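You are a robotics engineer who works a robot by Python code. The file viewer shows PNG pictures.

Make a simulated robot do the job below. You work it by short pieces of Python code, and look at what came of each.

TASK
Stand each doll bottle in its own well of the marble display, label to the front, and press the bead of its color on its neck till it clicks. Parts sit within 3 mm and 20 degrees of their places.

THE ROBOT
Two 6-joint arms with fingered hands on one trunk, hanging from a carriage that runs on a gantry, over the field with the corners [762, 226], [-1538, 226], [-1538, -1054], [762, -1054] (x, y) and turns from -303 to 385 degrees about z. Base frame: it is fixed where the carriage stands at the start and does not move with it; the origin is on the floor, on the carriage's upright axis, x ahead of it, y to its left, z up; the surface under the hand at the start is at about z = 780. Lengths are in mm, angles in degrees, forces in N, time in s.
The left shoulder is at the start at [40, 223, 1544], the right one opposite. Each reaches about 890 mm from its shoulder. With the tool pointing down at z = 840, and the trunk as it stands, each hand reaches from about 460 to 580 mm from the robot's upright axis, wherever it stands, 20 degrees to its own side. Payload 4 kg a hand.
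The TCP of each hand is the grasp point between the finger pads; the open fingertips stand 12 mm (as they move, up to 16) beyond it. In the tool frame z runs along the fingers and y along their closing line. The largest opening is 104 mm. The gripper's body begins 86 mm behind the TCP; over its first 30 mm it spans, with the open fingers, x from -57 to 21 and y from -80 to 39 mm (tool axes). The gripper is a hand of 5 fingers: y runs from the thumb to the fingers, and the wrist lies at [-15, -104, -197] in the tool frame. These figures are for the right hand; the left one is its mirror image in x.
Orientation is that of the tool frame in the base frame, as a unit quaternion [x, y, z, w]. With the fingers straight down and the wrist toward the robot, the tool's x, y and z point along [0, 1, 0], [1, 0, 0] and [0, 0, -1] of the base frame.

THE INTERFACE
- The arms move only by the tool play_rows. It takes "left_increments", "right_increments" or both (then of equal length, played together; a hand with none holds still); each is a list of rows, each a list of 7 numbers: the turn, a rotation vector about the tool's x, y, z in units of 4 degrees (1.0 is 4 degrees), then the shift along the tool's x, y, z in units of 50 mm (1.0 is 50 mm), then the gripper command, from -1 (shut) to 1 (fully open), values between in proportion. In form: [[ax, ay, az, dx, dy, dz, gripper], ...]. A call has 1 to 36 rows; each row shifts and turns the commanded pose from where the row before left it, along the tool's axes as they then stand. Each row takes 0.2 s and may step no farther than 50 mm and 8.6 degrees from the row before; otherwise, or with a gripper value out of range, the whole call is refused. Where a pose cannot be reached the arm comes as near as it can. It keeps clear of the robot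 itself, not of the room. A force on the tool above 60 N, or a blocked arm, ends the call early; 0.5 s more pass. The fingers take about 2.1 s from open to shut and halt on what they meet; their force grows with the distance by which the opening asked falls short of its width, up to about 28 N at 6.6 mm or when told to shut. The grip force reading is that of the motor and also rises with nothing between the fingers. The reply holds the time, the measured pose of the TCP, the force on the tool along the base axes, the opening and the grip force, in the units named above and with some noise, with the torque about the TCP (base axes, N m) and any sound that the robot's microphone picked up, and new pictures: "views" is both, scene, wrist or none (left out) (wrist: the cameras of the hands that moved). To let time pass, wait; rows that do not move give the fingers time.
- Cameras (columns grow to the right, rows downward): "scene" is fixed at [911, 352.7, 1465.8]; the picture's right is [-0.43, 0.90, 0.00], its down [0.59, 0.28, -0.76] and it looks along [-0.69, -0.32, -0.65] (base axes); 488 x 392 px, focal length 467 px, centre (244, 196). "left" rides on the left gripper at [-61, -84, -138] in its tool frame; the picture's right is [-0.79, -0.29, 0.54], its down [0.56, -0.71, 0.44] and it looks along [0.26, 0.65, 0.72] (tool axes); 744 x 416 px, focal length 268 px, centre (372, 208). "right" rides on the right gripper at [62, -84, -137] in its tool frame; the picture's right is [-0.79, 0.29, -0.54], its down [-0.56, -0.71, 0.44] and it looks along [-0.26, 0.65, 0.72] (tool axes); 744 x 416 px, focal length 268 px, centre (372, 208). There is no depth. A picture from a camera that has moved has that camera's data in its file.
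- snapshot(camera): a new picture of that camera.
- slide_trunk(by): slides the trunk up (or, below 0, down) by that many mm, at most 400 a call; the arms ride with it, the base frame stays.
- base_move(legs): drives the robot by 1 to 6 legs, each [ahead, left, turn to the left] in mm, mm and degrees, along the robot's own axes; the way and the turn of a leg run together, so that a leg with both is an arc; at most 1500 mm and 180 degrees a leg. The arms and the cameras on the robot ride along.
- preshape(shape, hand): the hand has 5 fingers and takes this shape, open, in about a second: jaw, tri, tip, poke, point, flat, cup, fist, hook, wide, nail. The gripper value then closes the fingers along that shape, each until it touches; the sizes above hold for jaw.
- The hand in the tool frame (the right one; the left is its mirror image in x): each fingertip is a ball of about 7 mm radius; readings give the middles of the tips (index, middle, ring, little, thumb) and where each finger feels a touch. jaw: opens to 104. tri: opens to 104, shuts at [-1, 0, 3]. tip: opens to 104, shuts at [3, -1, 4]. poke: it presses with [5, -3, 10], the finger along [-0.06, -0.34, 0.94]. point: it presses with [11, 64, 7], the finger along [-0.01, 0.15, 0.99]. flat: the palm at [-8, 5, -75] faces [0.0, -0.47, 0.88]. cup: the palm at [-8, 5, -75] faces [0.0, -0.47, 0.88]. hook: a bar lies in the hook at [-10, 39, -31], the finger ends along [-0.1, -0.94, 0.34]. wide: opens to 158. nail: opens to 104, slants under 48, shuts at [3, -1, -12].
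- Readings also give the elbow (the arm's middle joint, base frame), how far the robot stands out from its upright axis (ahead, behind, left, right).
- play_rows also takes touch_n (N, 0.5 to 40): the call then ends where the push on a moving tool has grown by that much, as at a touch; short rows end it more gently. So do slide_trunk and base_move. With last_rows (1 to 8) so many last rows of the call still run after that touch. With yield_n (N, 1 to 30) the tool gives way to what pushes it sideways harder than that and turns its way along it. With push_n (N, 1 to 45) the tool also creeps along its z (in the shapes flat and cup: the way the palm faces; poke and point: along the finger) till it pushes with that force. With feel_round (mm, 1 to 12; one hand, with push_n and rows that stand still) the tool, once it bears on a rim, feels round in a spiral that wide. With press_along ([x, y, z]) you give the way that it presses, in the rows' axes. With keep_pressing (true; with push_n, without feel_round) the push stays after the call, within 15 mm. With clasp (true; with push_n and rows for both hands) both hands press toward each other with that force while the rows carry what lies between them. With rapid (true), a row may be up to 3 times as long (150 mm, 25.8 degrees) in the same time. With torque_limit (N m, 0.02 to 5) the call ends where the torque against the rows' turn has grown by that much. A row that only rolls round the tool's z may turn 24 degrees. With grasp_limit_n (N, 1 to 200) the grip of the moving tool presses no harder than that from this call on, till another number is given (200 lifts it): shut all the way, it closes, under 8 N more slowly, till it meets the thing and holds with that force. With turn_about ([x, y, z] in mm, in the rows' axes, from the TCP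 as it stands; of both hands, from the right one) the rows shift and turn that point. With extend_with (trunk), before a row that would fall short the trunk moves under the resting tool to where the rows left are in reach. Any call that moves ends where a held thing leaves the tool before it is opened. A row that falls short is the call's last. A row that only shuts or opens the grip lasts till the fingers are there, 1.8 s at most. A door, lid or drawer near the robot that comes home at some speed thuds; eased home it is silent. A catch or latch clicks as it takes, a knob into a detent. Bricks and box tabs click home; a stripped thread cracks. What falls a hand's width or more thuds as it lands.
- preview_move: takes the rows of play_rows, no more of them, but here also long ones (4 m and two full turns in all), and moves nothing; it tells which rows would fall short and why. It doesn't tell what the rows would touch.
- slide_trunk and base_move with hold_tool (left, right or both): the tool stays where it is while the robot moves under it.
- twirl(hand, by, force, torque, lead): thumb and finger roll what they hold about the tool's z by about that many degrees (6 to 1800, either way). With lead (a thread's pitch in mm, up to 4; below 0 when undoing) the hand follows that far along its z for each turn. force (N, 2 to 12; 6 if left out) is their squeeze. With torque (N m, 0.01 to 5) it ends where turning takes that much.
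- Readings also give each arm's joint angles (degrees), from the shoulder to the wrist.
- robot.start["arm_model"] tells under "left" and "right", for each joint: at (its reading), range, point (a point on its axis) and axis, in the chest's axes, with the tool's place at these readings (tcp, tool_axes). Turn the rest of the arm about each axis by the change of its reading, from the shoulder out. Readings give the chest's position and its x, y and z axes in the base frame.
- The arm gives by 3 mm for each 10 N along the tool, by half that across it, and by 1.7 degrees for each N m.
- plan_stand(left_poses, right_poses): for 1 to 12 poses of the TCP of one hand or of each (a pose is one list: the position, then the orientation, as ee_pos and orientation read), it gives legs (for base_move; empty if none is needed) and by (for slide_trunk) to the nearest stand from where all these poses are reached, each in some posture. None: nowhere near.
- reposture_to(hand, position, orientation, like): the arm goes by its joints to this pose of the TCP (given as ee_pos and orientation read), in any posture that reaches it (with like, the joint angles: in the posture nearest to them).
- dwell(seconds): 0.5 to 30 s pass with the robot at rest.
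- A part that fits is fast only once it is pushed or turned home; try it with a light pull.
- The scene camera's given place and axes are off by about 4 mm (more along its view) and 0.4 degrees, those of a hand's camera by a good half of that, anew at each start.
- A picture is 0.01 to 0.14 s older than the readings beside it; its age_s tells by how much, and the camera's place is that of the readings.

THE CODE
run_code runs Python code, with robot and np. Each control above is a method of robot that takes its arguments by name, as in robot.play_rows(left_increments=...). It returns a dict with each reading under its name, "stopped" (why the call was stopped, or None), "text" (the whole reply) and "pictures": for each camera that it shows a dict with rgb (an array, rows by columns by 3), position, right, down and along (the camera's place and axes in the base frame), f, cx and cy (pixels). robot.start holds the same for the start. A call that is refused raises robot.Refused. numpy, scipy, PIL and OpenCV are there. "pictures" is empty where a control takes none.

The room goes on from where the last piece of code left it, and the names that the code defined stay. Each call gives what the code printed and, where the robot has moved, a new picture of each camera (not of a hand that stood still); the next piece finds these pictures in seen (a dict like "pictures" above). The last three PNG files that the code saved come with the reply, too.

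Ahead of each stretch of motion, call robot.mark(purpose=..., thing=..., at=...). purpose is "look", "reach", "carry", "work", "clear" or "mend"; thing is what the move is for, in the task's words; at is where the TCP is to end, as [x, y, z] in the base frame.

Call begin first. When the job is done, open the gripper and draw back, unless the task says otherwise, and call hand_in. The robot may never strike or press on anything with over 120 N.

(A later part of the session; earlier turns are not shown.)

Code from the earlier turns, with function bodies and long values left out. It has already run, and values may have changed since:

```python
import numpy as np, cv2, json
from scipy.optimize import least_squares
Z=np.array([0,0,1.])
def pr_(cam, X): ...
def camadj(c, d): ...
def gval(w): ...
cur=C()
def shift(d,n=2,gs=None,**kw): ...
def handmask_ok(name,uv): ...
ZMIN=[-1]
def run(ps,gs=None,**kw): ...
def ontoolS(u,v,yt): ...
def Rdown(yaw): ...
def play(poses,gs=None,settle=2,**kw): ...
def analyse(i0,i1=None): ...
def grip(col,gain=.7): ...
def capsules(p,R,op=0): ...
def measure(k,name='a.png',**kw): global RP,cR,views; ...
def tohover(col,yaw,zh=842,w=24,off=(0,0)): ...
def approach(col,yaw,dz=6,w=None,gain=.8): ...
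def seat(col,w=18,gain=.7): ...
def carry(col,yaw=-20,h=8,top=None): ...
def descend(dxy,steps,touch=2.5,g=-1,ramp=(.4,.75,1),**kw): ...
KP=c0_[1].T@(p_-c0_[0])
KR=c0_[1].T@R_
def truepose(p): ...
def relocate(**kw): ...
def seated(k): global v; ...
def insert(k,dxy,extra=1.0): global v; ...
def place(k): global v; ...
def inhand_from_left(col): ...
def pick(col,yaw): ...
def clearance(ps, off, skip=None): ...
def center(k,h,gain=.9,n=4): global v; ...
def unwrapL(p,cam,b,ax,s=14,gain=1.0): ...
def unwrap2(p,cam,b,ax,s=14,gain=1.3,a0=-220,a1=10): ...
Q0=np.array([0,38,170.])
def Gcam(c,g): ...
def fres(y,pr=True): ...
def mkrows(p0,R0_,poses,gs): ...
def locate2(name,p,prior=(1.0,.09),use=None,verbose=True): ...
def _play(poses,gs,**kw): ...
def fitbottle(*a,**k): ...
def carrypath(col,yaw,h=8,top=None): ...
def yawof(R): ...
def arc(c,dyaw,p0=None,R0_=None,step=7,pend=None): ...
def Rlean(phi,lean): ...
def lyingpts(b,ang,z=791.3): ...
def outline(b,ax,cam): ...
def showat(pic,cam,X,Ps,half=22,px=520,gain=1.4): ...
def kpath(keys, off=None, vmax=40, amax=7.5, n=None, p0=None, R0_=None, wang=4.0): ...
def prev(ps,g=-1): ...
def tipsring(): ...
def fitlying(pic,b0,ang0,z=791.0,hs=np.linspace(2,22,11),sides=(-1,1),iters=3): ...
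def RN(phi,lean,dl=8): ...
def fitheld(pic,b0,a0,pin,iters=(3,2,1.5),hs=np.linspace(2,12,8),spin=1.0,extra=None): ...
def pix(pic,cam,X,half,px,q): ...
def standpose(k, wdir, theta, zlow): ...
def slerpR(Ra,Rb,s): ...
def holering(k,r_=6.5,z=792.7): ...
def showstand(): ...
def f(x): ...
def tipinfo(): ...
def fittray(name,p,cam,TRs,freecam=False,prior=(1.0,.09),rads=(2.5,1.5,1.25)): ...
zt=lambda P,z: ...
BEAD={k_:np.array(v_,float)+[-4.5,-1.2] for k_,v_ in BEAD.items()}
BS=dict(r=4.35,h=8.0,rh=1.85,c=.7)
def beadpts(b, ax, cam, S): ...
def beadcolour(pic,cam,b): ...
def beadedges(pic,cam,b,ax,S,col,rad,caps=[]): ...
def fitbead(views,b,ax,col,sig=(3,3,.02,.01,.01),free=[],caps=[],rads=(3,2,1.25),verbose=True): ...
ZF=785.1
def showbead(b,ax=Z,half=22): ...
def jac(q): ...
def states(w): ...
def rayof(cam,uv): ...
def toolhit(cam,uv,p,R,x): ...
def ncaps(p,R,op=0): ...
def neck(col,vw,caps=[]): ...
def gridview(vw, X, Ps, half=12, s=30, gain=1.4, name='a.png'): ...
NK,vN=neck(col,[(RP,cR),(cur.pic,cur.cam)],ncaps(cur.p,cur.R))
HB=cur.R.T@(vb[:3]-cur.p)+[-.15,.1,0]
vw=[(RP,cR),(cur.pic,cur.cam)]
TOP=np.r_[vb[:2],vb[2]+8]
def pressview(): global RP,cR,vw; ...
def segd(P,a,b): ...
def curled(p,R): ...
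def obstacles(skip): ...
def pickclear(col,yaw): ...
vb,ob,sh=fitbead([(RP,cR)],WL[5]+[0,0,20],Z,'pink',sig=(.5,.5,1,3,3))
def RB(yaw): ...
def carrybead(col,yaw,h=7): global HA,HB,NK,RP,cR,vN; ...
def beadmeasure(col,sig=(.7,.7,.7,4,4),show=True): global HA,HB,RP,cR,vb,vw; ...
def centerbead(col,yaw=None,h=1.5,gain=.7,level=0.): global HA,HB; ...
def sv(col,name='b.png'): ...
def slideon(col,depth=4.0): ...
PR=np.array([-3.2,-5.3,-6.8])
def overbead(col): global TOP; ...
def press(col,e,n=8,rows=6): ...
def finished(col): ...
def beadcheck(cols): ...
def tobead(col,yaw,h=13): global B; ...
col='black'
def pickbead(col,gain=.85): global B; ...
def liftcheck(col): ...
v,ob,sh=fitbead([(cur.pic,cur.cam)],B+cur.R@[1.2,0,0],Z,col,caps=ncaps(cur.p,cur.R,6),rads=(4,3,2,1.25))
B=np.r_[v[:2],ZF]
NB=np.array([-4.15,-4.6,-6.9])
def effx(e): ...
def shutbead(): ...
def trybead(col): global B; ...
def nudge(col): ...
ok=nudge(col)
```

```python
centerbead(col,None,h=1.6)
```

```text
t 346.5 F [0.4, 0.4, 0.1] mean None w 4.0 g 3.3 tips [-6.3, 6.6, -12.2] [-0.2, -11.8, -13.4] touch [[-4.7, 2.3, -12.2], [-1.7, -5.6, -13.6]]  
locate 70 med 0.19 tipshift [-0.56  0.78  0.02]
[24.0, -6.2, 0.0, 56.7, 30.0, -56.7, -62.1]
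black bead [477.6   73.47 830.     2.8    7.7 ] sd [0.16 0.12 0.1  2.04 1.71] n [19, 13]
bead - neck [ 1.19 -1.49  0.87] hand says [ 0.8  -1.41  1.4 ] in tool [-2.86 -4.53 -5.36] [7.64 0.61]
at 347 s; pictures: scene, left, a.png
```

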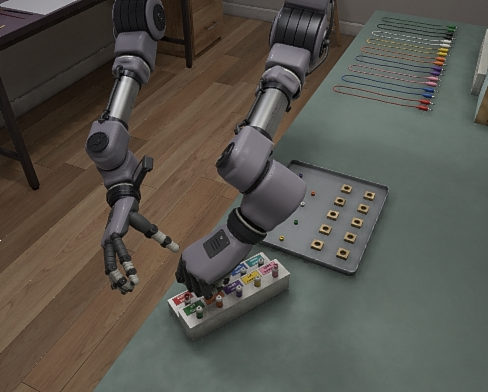

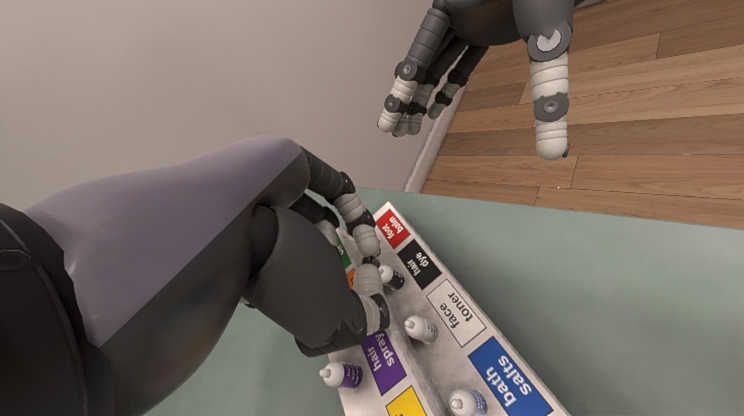

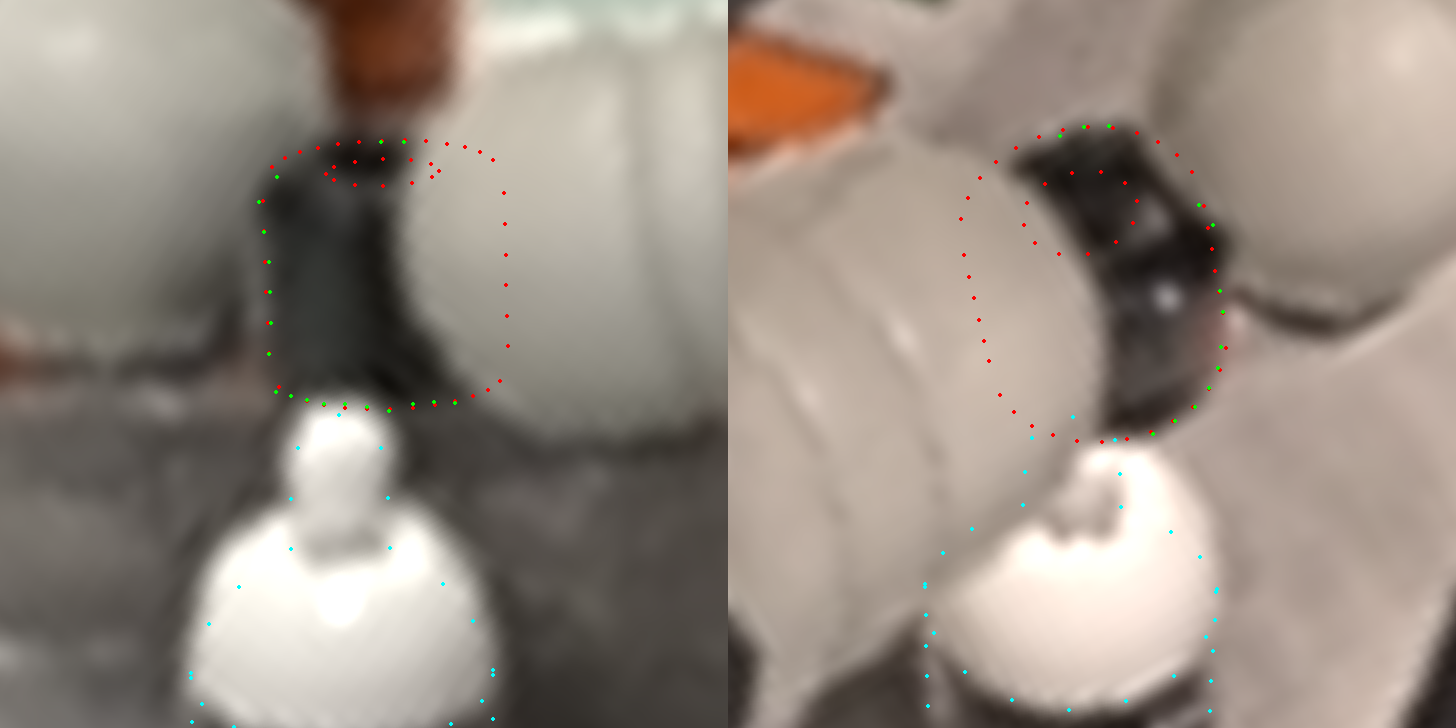

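```python
def ease(col,gain=.6,h=.9):
    global HB
    HB=.5*(cur.R.T@(vb[:3]-cur.p))+.5*HB;e=NK-(.5*vb[:3]+.5*(cur.p+cur.R@HB));dz=max(-e[2]-h,0.04)
    r=descend(e[:2]*gain,[dz/3]*3,touch=2.2,ramp=(.5,.88,1));return beadmeasure(col)
def off(): return np.linalg.norm((NK-(.6*vb[:3]+.4*(cur.p+cur.R@HB)))[:2])
ease(col);print(off())
if off()<1.05: slideon(col)
```

```text
t 347.3 F [0.1, 0.1, 0.1] mean None w 4.5 g 3.5 tips [-6.3, 6.6, -12.2] [-0.6, -11.3, -14.3] touch [[-5.2, 1.9, -12.3], [-1.2, -5.7, -11.5]]  
locate 71 med 0.21 tipshift [0.41 0.28 0.95]
moved [-1.2   0.54 -0.16]
black bead [476.41  74.13 830.27   3.48   8.92] sd [0.16 0.13 0.1  2.06 1.61] n [19, 14]
bead - neck [ 0.   -0.84  1.13] hand says [-0.21 -0.92  0.98] in tool [-2.76 -4.58 -5.78] [9.04 0.24]
0.8727699451814309
t 349.2 F [0.2, 0.1, 0.5] mean None w 4.5 g 3.1 tips [-6.3, 6.6, -12.2] [-0.6, -11.3, -14.3] touch [[-4.7, 2.5, -11.7], [-2.0, -5.7, -12.0]]  
locate 71 med 0.21 tipshift [ 0.24 -1.09  0.99]
moved [ 1.04  0.68 -5.61]
black bead [477.1   74.87 824.83   5.7    8.86] sd [0.22 0.15 0.11 2.37 1.78] n [17, 16]
bead - neck [ 0.7  -0.1  -4.31] hand says [ 0.84 -0.22 -4.63] in tool [-2.96 -4.86 -5.97] [10.32  1.95]
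at 349 s; pictures: scene, left, a.png
```

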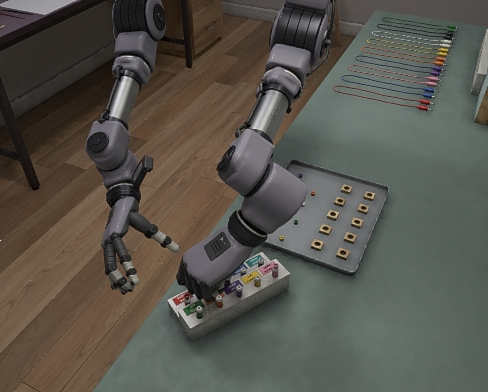

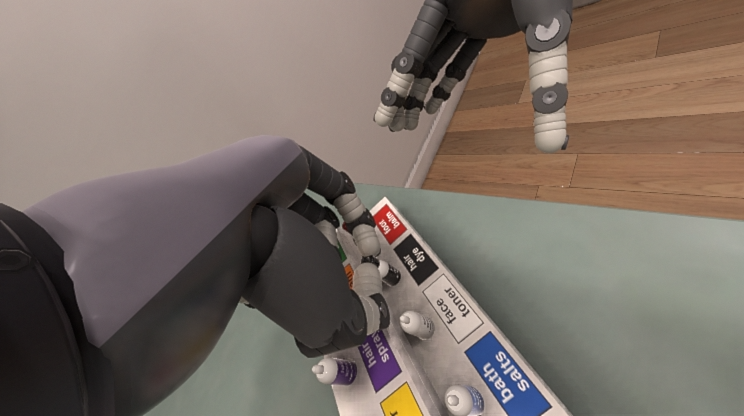

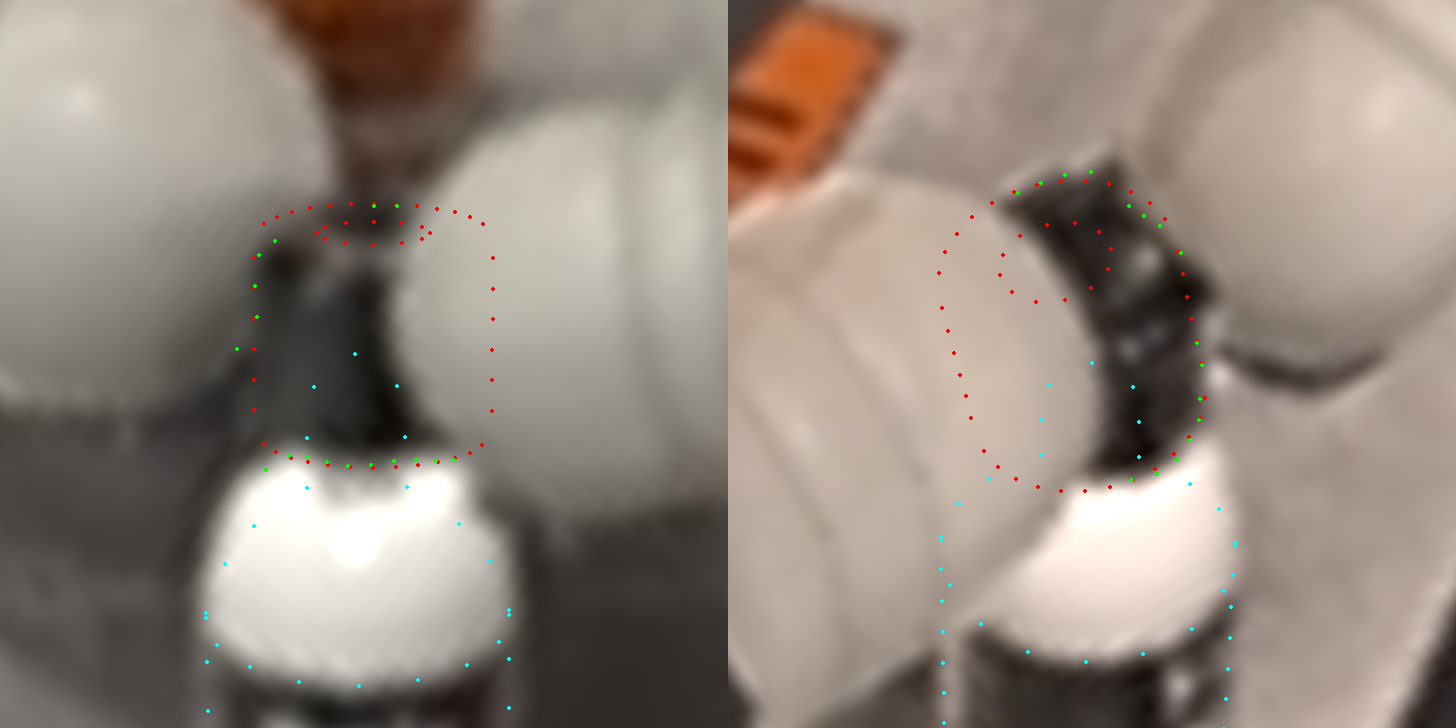

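```python
def overbead(col):
    global TOP
    TOP=NK+[0,0,-4.6+8];aim=TOP+[-.9,-.1,3.0];c0=cur.p+cur.R@PR;d=aim-c0;p0=cur.p.copy()
    ps=[(p0,cur.R)]+[(p0+np.r_[d[:2]*a_*.8,d[2]*b_],cur.R) for a_,b_ in [(.2,.2),(.5,.6),(.85,.92),(1,1),(1,1)]]
    r=play(ps,[gval(15)]*5+[-1],settle=0,grasp_limit_n=5);relocate();e=cur.p+cur.R@PR-TOP-[-.9,-.1,0];print('press point - aim',e,'tool',cur.R.T@e);pressview()
    v_,ob,sh=fitbead(vw,NK-[0,0,4.6],Z,col,sig=(.6,.6,1,4,4),caps=ncaps(cur.p,cur.R,-4),verbose=False);print('bead - neck',v_[:3]-NK,'tilt',v_[3:5])
    return r['left_grip_width']<1.5 and np.linalg.norm(e[:2])<2.3 and e[2]>-.5 and v_[2]-NK[2]<-3.6 and np.hypot(*v_[3:5])<9,e
ok,e=overbead(col)
if ok: print('snapped',press(col,e))
```

```text
t 352.8 F [0.6, 0.3, 0.1] mean None w 0.1 g 4.5 tips [-6.3, 2.4, -11.6] [0.0, -7.2, -13.7] touch []  
locate 89 med 0.19 tipshift [-0.74  0.29  0.23]
press point - aim [0.3  1.1  4.34] tool [ 1.02 -0.22 -4.36]
bead - neck [ 0.72 -0.24 -4.73] tilt [-6.08  2.16]
t 354.1 F [-2.7, 0.1, 8.5] mean [-1.05, -0.12, 7.21] w 0.1 g 5.0 tips [-6.3, 2.4, -11.6] [-0.1, -7.5, -14.1] touch [[-3.0, -4.3, -7.8]]  ['heard: snap']
locate 78 med 0.17 tipshift [-0.53  0.4  -0.6 ]
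moved [ 1.89 -0.98 -5.94]
index [-6.3, 2.4, -11.6] [479.1  69.3 837. ]
thumb [-0.1, -7.5, -14.1] [475.7  80.7 838.9]
touch4 [-3.0, -4.3, -7.8] [476.5  76.1 832.8]
snapped True
at 354 s; pictures: scene, left, a.png
```

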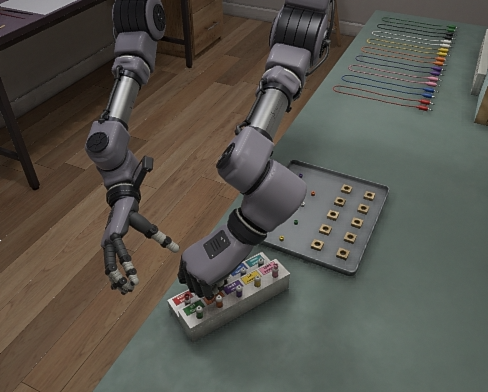

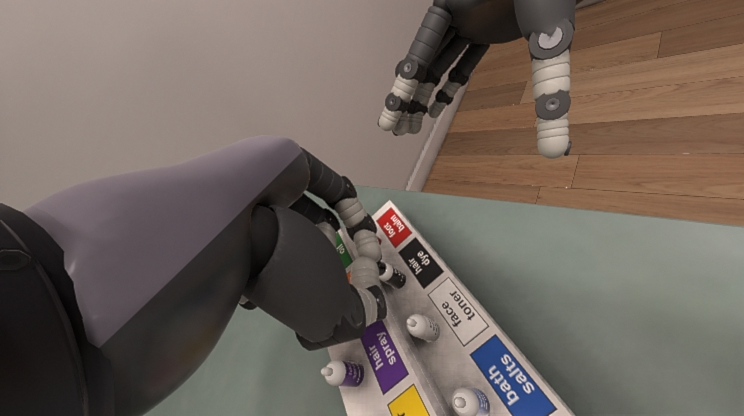

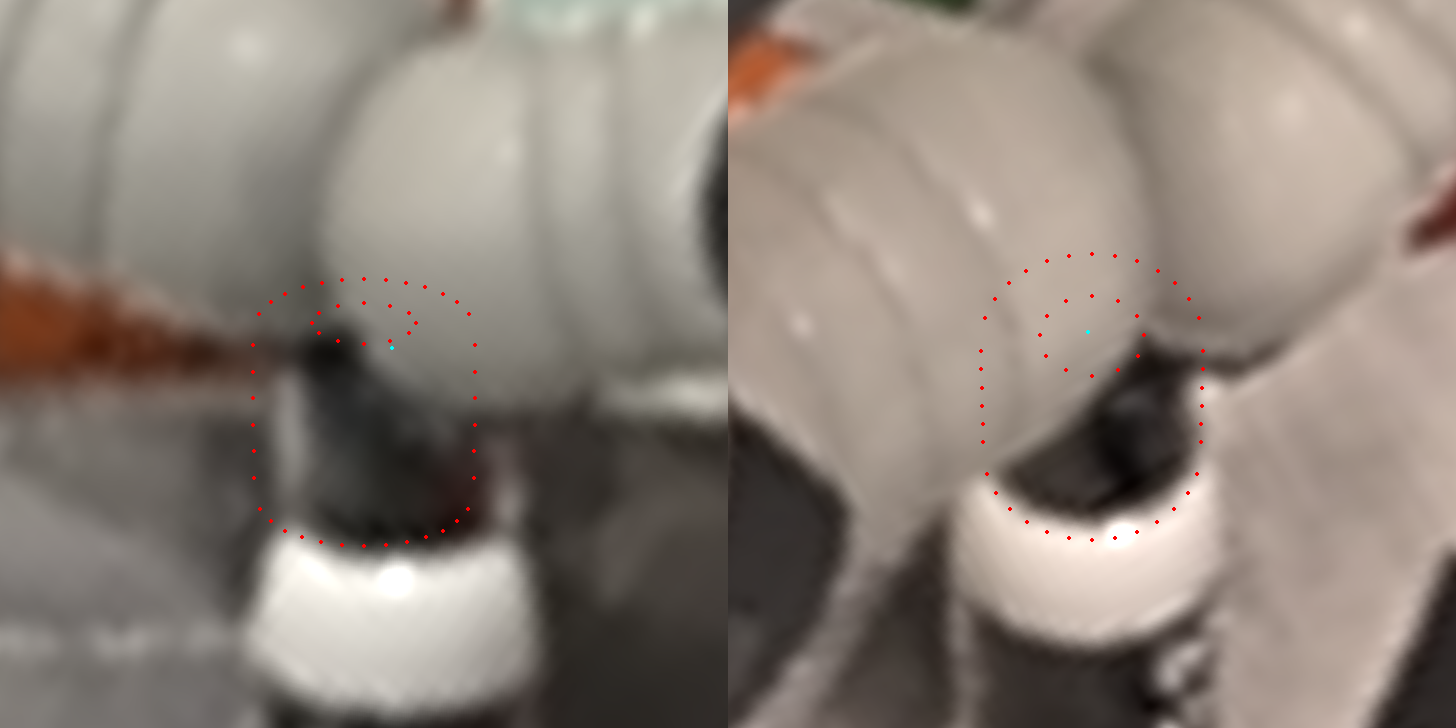

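```python
def tobead(col,yaw,h=12):
    global B
    ZMIN[0]=0;Rg=RB(yaw);B=np.r_[BEAD[col],ZF];c0=cur.p+cur.R@NB;cg=B+[2.0,.6,h+2.2];dirn=(cg-c0)*[1,1,0];L_=np.linalg.norm(dirn);dirn/=L_
    top=max(c0[2]+19,864);s1=max(60,(c0[0]-350)/max(.3,-dirn[0]));s1=min(s1,L_-45)
    keys=[(c0+[0,0,12],cur.R),(zt(c0+dirn*7,c0[2]+.78*(top-c0[2])),cur.R),(zt(c0+dirn*32,top),slerpR(cur.R,Rg,.25)),(zt(c0+dirn*s1,top-5),slerpR(cur.R,Rg,.7)),(cg-dirn*12+[0,0,16],Rg),(cg,Rg)]
    ps=kpath(keys,off=NB,vmax=38);cl=clearance(ps[3:],NB);pc=pickclear(col,yaw);print('rows',len(ps),'clearance',cl,'pick clearance',pc);assert pc>2.5 and cl>8
    robot.mark(purpose='reach',thing=col+' bead',at=(B-Rg@NB).tolist())
    r=run(ps,[cur.g]*3+[gval(19)]*(len(ps)-3))
    v,ob,sh=fitbead([(cur.pic,cur.cam)],B,Z,col,caps=ncaps(cur.p,cur.R,7),rads=(4,2.5,1.5,1.25));print('bead moved',v[:2]-B[:2],'err tool',cur.R.T@(v[:3]-cur.p)-NB)
    showbead(v[:3]);return np.linalg.norm(v[:2]-B[:2])<1.5 and not r['stopped']
def pickbead(col,gain=.85):
    global B
    ZMIN[0]=0
    v,ob,sh=fitbead([(cur.pic,cur.cam)],B,Z,col,caps=ncaps(cur.p,cur.R,7),rads=(4,2.5,1.5,1.25),verbose=False);B=np.r_[v[:2],ZF]
    e=B-(cur.p+cur.R@NB);dep=-e[2]+.9;tail=[1,.8,.7,.6,.5];n=int(np.ceil((dep-sum(tail))/2.4));st=[(dep-sum(tail))/n]*n+tail
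    r=descend(e[:2]*gain,st,touch=1.8,g=cur.g,ramp=(.45,.85,1));tipinfo()
    return trybead(col)
finished('black');col='white';ok=tobead(col,-42);beadcheck(['black','red'])
if ok: ok=pickbead(col);print(ok)
```

```text
rows 14 clearance 34.55133828179305 pick clearance 13.388488809950903
t 357.4 F [-0.2, 1.1, 0.4] mean [0.06, 0.46, -0.5] w 19.1 g 0.0 tips [-7.1, 15.4, -12.3] [-1.2, -18.3, -12.5] touch []  
locate 50 med 0.12 tipshift [-0.47  0.16 -1.3 ]
true err [-1.31  1.59 -5.89]
white bead [166.69 139.56 785.1   -0.    -0.  ] sd [0.07 0.06 0.02 0.01 0.01] n [49]
bead moved [0.08 0.18] err tool [-1.91  0.65  8.36]
black bead - well [ 0.09  0.16 19.59]
red bead - well [ 0.44 -0.1  20.21]
black foot - well [-0.03  0.06 -9.5 ] tilt [0.63 0.29]
red foot - well [ 0.01  0.03 -9.32] tilt [0.42 0.34]
t 359.5 F [-0.1, 0.0, -0.4] mean None w 19.2 g 0.1 tips [-7.1, 15.4, -12.3] [-1.2, -18.3, -12.5] touch [[-4.2, -12.9, -4.9]]  
locate 54 med 0.1 tipshift [-1.11 -0.83  0.25]
moved [-0.89 -3.19 -7.48]
index [-7.1, 15.4, -12.3] [177.2 124.6 792.9]
thumb [-1.2, -18.3, -12.5] [156.2 151.6 792. ]
touch4 [-4.2, -12.9, -4.9] [158.3 145.6 784.6]
white bead [166.78 139.24 785.1    0.     0.  ] sd [0.07 0.05 0.02 0.01 0.01] n [48]
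err tool [ 0.82 -0.31  0.84] eff 0.7341140309904773
t 361.5 F [-0.8, 0.4, 2.6] mean [-0.44, 0.1, 1.92] w 5.8 g 3.8 tips [-7.1, 6.0, -11.7] [-0.4, -11.4, -13.7] touch [[-4.8, 2.1, -12.8], [-3.1, -6.6, -10.7]]  
locate 58 med 0.11 tipshift [-0.29  0.72 -0.03]
moved (tool) [-0.17 -0.16  1.02]
index [-7.1, 6.0, -11.7] [170.  130.9 791. ]
thumb [-0.4, -11.4, -13.7] [161.6 147.6 792.4]
touch0 [-4.8, 2.1, -12.8] [168.7 135.2 791.9]
touch4 [-3.1, -6.6, -10.7] [163.4 142.3 789.6]
True
at 362 s; pictures: scene, left, c.png, a.png
```

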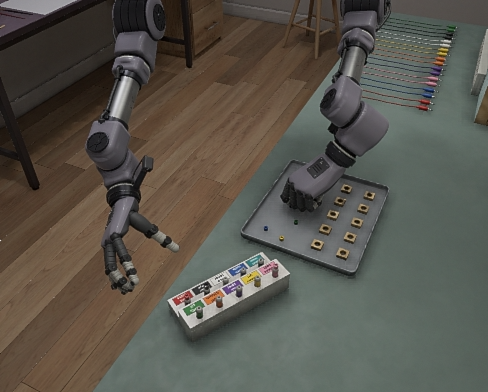

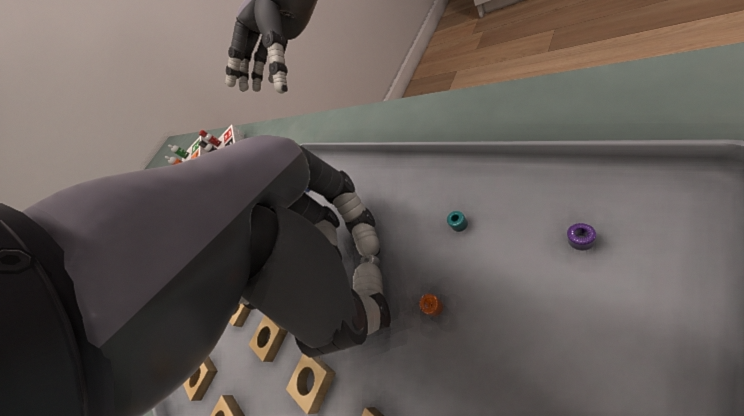

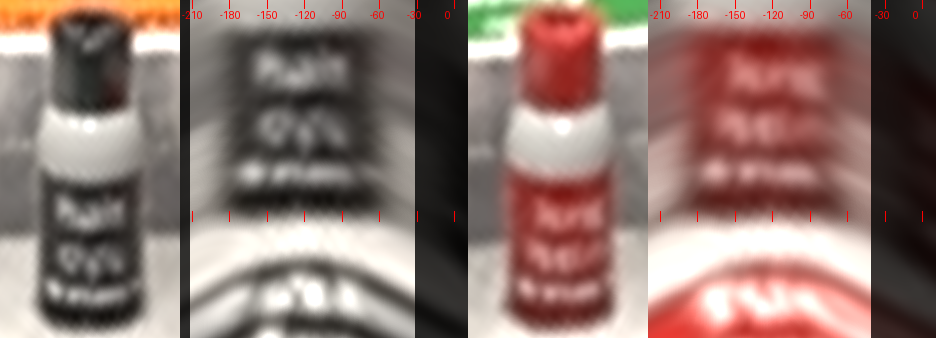

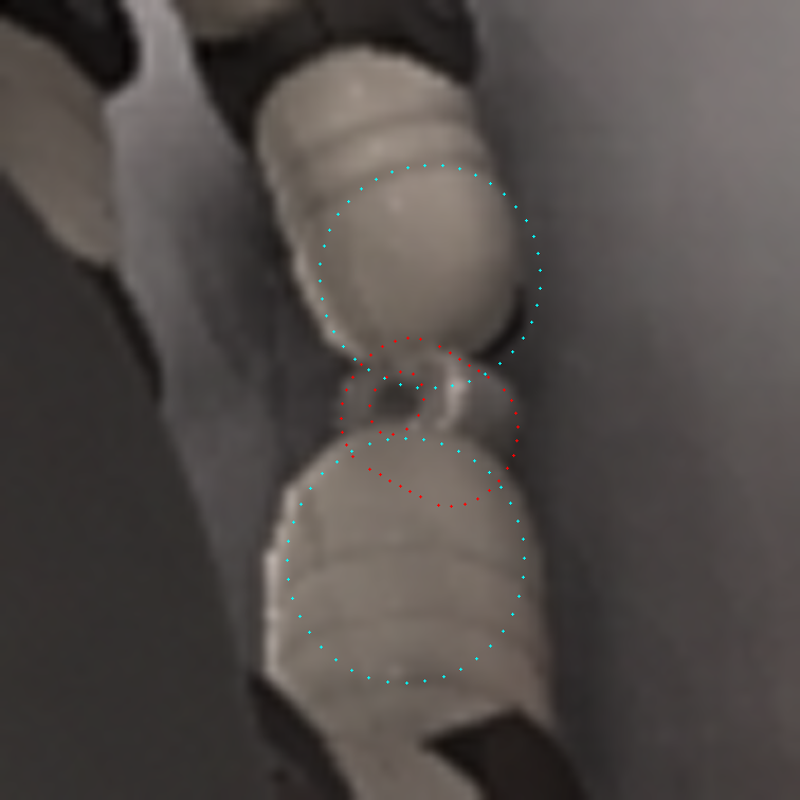

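```python
HB0=np.array([-3.4,-4.8,-6.6]);carrybead(col,-42);tipinfo()
```

```text
rows 13
t 364.6 F [0.0, 0.5, -0.1] mean [-0.16, 0.17, -0.15] w 5.4 g 2.9 tips [-7.1, 6.0, -11.7] [-0.2, -13.0, -13.3] touch [[-4.4, 1.5, -12.5], [-1.6, -5.4, -13.3]]  
locate 99 med 0.21 tipshift [ 0.11 -0.57 -0.43]
true err [ 1.47  0.64 -0.07]
neck tip - well [ 0.31 -0.09 26.16] tilt [-0.18 -0.4 ] n [44, 32]
white bead [445.27  95.49 835.6    3.47  -0.06] sd [0.15 0.15 0.1  1.91 1.56] n [21, 23]
bead - neck [0.92 1.02 6.17] hand says [1.14 0.74 6.75] in tool [-3.34 -5.2  -6.05] [2.5  6.73]
index [-7.1, 6.0, -11.7] [448.7  87.1 842.8]
thumb [-0.2, -13.0, -13.3] [439.2 105.  843.1]
touch0 [-4.4, 1.5, -12.5] [447.1  92.2 843.3]
touch4 [-1.6, -5.4, -13.3] [443.9  98.9 843.6]
at 365 s; pictures: scene, left, a.png
```

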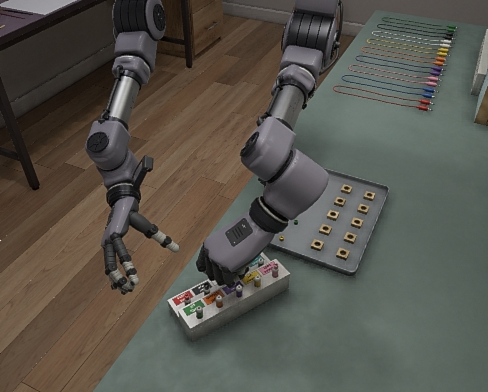

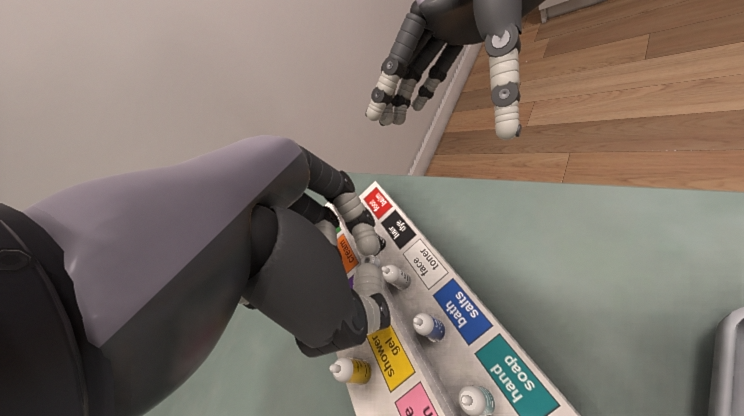

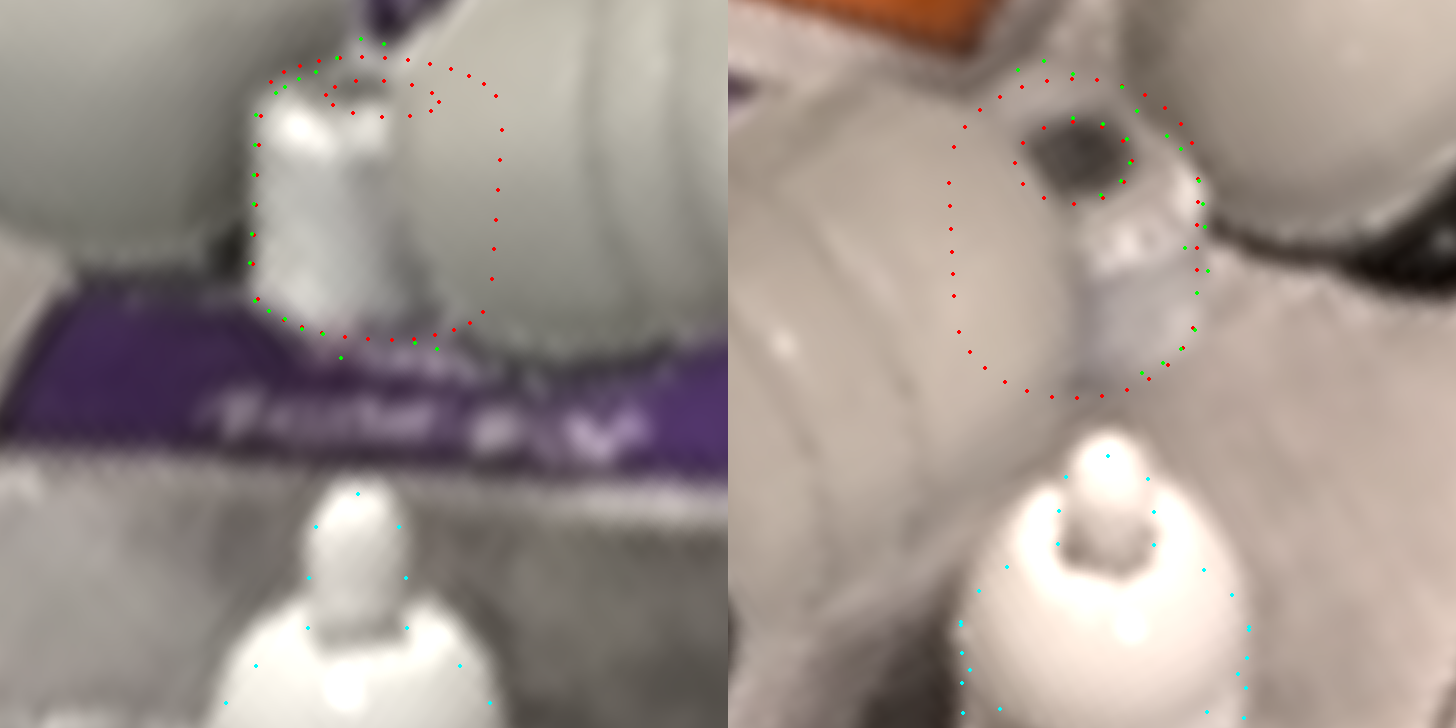

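```python
def thread(col):
    centerbead(col,None,h=1.8,gain=.6);print('off',off())
    if off()>=1.15 or vb[2]-NK[2]>3.2: ease(col);print('off',off())
    if off()<1.15: slideon(col);return vb[2]-NK[2]<-2.8
    return False
ok=thread(col);print(ok)
```

```text
t 366.0 F [0.1, 0.0, -0.2] mean None w 5.4 g 3.5 tips [-7.1, 6.0, -11.7] [-0.2, -13.0, -13.3] touch [[-5.0, 2.1, -13.4], [-2.2, -5.6, -13.4]]  
locate 93 med 0.2 tipshift [ 0.55 -0.28  0.28]
[17.2, -3.5, 0.0, 67.2, 32.4, -60.5, -62.0]
white bead [442.96  94.76 830.71   3.36   1.17] sd [0.16 0.15 0.11 1.86 1.51] n [19, 22]
bead - neck [-1.4   0.29  1.29] hand says [-1.49  0.52  1.41] in tool [-3.46 -4.88 -6.05] [3.37 5.78]
off 1.4854221874030773
t 366.9 F [0.9, 0.2, 0.0] mean None w 5.4 g 2.9 tips [-7.1, 6.0, -11.7] [-0.2, -13.0, -13.3] touch [[-4.9, 1.7, -12.4], [-1.7, -5.7, -13.3]]  
locate 91 med 0.21 tipshift [-0.54  0.41  0.17]
moved [ 1.87 -0.62  0.58]
white bead [444.78  94.23 831.56   2.03   1.65] sd [0.14 0.14 0.1  1.69 1.44] n [19, 22]
bead - neck [ 0.42 -0.23  2.14] hand says [ 0.42 -0.19  1.92] in tool [-3.44 -4.95 -6.34] [2.75 4.68]
off 0.4714578319614585
t 369.0 F [-0.2, 0.2, 0.4] mean None w 5.4 g 3.0 tips [-7.1, 6.0, -11.7] [-0.2, -13.0, -13.3] touch [[-5.3, 2.1, -12.9], [-2.0, -6.1, -12.8]]  
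locate 89 med 0.23 tipshift [-0.03 -1.22 -0.05]
moved [ 0.62  0.55 -6.75]
white bead [445.15  94.74 824.82   2.47   2.35] sd [0.19 0.19 0.12 2.07 1.76] n [21, 22]
bead - neck [ 0.79  0.27 -4.61] hand says [ 1.04  0.35 -4.83] in tool [-3.63 -5.1  -6.35] [3.62 4.47]
True
at 369 s; pictures: scene, left, a.png
```

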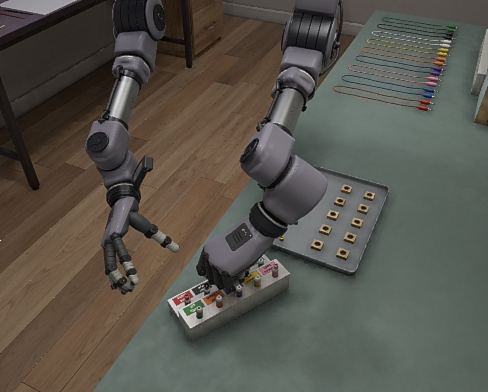

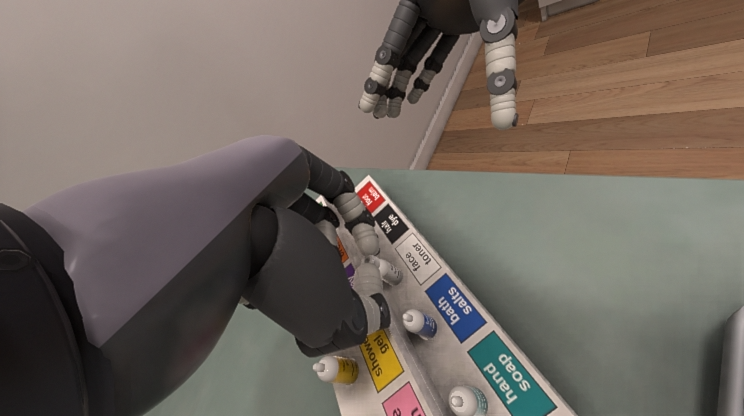

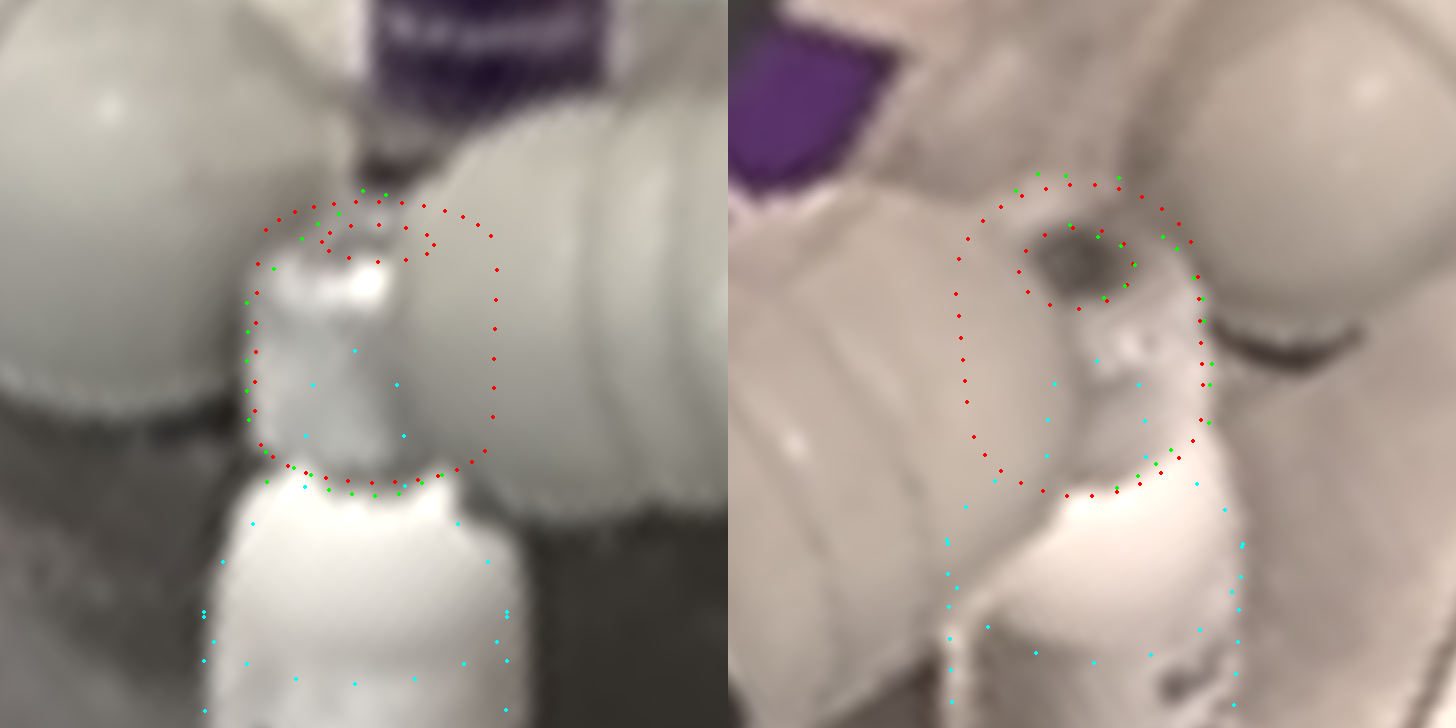

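```python
ok,e=overbead(col)
if ok: print('snapped',press(col,e))
```

```text
t 372.5 F [0.1, 1.1, -1.1] mean None w 0.1 g 5.1 tips [-5.7, 1.7, -12.2] [-0.5, -8.3, -14.0] touch []  
locate 93 med 0.19 tipshift [-0.31 -0.56 -0.15]
press point - aim [-0.94  0.6   3.45] tool [-0.17 -0.84 -3.52]
bead - neck [-0.18 -0.35 -4.78] tilt [-2.5   0.94]
t 373.9 F [-1.8, -0.1, 7.8] mean [-1.98, -0.05, 8.62] w 0.1 g 4.9 tips [-5.7, 1.7, -12.2] [-0.7, -6.7, -14.3] touch [[-3.4, -3.9, -8.3]]  ['heard: snap']
locate 94 med 0.19 tipshift [ 0.34 -0.58  1.4 ]
moved [ 1.65  0.49 -5.75]
index [-5.7, 1.7, -12.2] [445.3  90.8 837.2]
thumb [-0.7, -6.7, -14.3] [442.4 100.2 838.7]
touch4 [-3.4, -3.9, -8.3] [443.   96.1 832.9]
snapped True
at 374 s; pictures: scene, left, a.png
```

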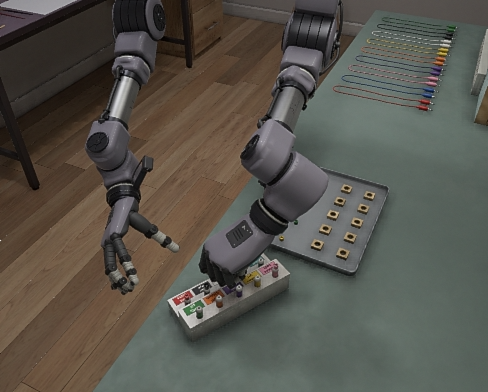

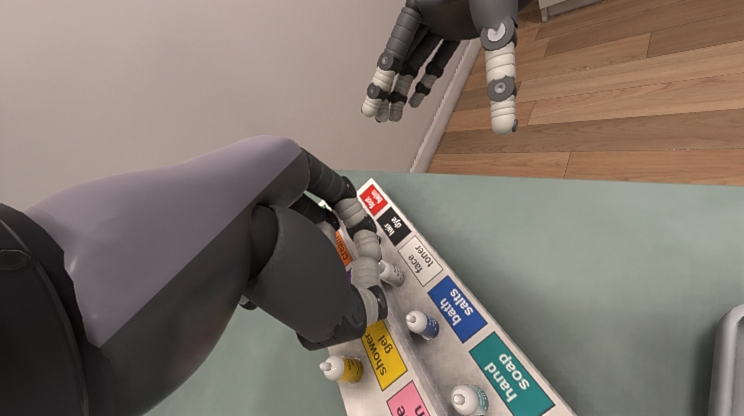

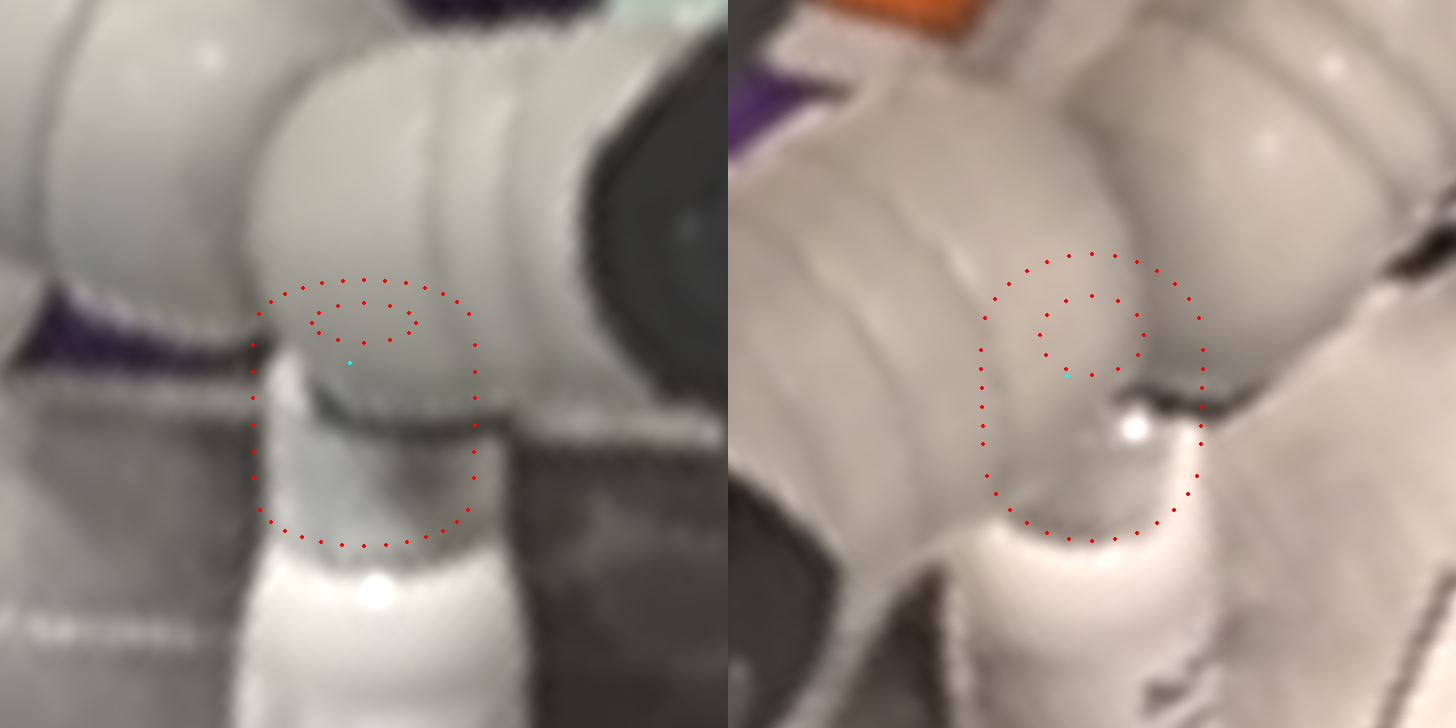

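```python
finished('white');col='blue';ok=tobead(col,-40,h=15);beadcheck(['white','black'])
if ok: ok=pickbead(col);print(ok)
```

```text
rows 9 clearance 99 pick clearance 9.895530794474002
t 376.2 F [-0.7, 0.1, 0.0] mean [0.15, 0.31, 0.15] w 18.5 g 0.0 tips [-6.9, 16.0, -12.0] [0.0, -18.7, -13.3] touch []  
numpy/_core/fromnumeric.py:3860: RuntimeWarning: Mean of empty slice.
  return _methods._mean(a, axis=axis, dtype=dtype,
numpy/_core/_methods.py:144: RuntimeWarning: invalid value encountered in scalar divide
  ret = ret.dtype.type(ret / rcount)
locate 0 med nan tipshift [0. 0. 0.]
true err [-2.31 -0.83 -0.48]
blue bead [270.24  95.96 785.1   -0.    -0.  ] sd [0.08 0.06 0.02 0.01 0.01] n [37]
bead moved [ 1.93 -0.72] err tool [ 1.08  1.55 16.79]
white bead - well [ 0.12 -0.35 20.36]
black bead - well [ 0.16  0.08 19.63]
white foot - well [ 0.2  -0.07 -8.72] tilt [ 0.61 -0.2 ]
black foot - well [ 0.01  0.03 -9.5 ] tilt [0.18 0.55]
at 376 s; pictures: scene, left, a.png, c.png
```

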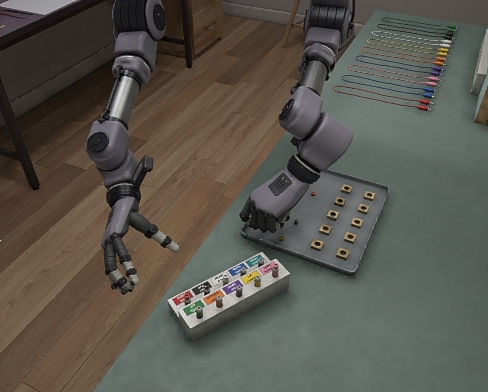

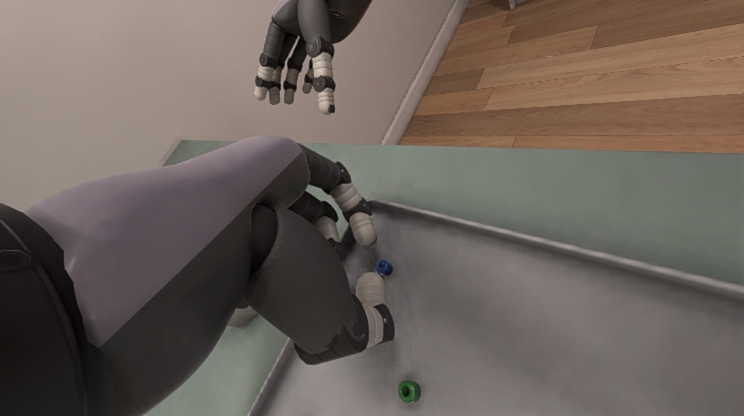

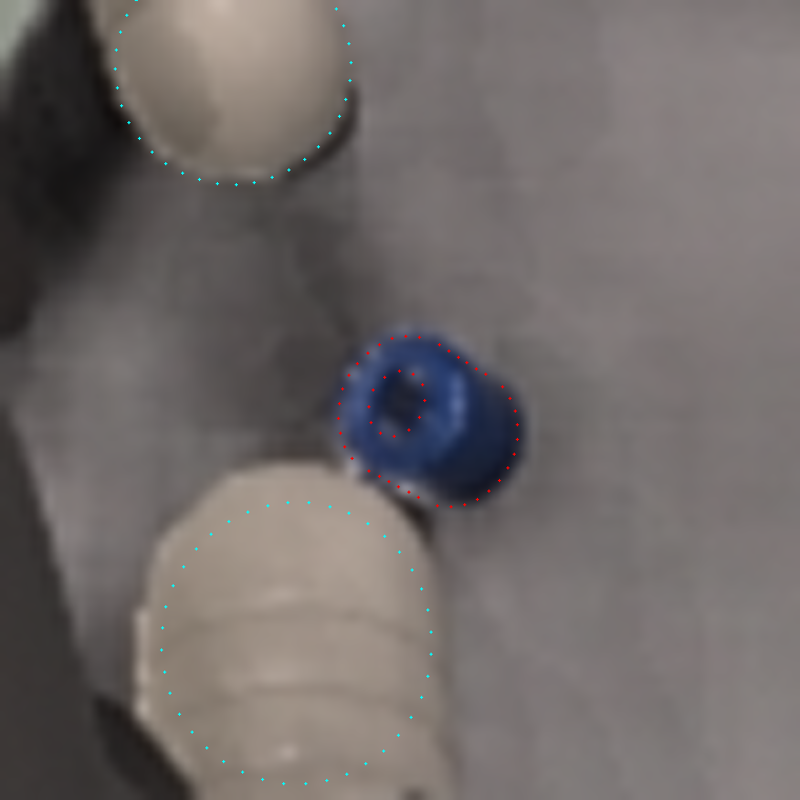

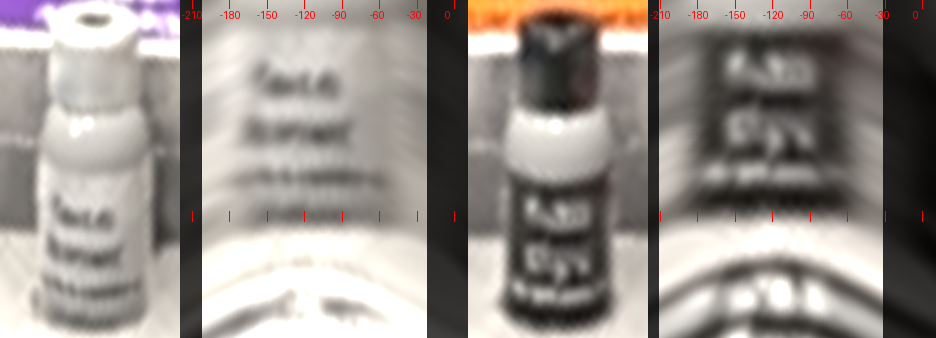

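```python
def beadlocate(pic,cols,c0=None,sig=(1.3,.09),verbose=True):
    c0=pic['cam'] if c0 is None else c0;sg=np.repeat(sig,3);d=np.zeros(6);z0=ZMIN[0];ZMIN[0]=0
    p_,R_=c0[0]+c0[1]@KP,c0[1]@KR;vis=[]
    for c_ in cols:
        b=np.r_[BEAD[c_],ZF];uv=pr_(c0,np.array([b+[0,0,4]]))
        if 12<uv[0,0]<732 and 12<uv[0,1]<404 and (b-c0[0])@c0[1][:,2]>30 and (c_==col or handmask_ok('left',uv)[0]): vis.append((c_,b))
    for rad in (4,2.5,1.5,1.25):
        ob=[beadedges(pic,camadj(c0,d),b,Z,BS,c_,rad,ncaps(p_,R_,7)) for c_,b in vis]
        def f(d):
            cam=camadj(c0,d);res=[d/sg]
            for (c_,b),(uv,n,ok) in zip(vis,ob):
                e=((pr_(cam,beadpts(b,Z,cam,BS)[0])-uv)*n).sum(1)[ok];c=(rad*.35)**2;res.append(np.sign(e)*np.sqrt(c*np.log1p(e*e/c))/.8)
            return np.concatenate(res)
        d=least_squares(f,d).x
    cam=camadj(c0,d);ZMIN[0]=z0
    if verbose: print('beadlocate',[c_ for c_,b in vis],'shift',cam[0]+cam[1]@Q0-(c0[0]+c0[1]@Q0))
    return cam
_reloc=relocate;USEBEADS=[]
def relocate(**kw):
    _reloc(**kw)
    if USEBEADS: cur.cam=cur.pic['cam']=beadlocate(cur.pic,USEBEADS);cur.p,cur.R=truepose(cur.pic)
    return cur.cam
import warnings;warnings.filterwarnings('ignore')
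USEBEADS[:]=['blue','green'];relocate();print(cur.R.T@(B-cur.p)-NB)
ok=pickbead(col);print(ok)
```

```text
locate 0 med nan tipshift [0. 0. 0.]
beadlocate ['blue', 'green'] shift [-1.36  0.69 -0.55]
[ 0.74  1.12 16.23]
t 379.0 F [-0.1, -0.6, 1.8] mean None w 19.8 g 0.0 tips [-6.9, 16.0, -12.0] [-0.8, -16.6, -12.0] touch [[-4.2, -13.3, -4.8]] STOP:stopped in row 11 (left hand): the force on the tool changed by as much as was asked; the commanded pose now lies on the row's line, as far along as the tool got 
locate 0 med nan tipshift [0. 0. 0.]
beadlocate ['blue', 'green'] shift [-0.42  0.4  -0.1 ]
moved [  4.04  -1.01 -15.48]
index [-6.9, 16.0, -12.0] [282.6  82.4 792.4]
thumb [-0.8, -16.6, -12.0] [261.5 108.  791.5]
touch4 [-4.2, -13.3, -4.8] [262.  103.2 784.4]
blue bead [268.33  96.62 785.1    0.    -0.  ] sd [0.08 0.07 0.02 0.01 0.01] n [38]
err tool [-1.13 -2.17  0.67] eff -1.7417443696043338
False
at 379 s; pictures: scene, left, a.png
```

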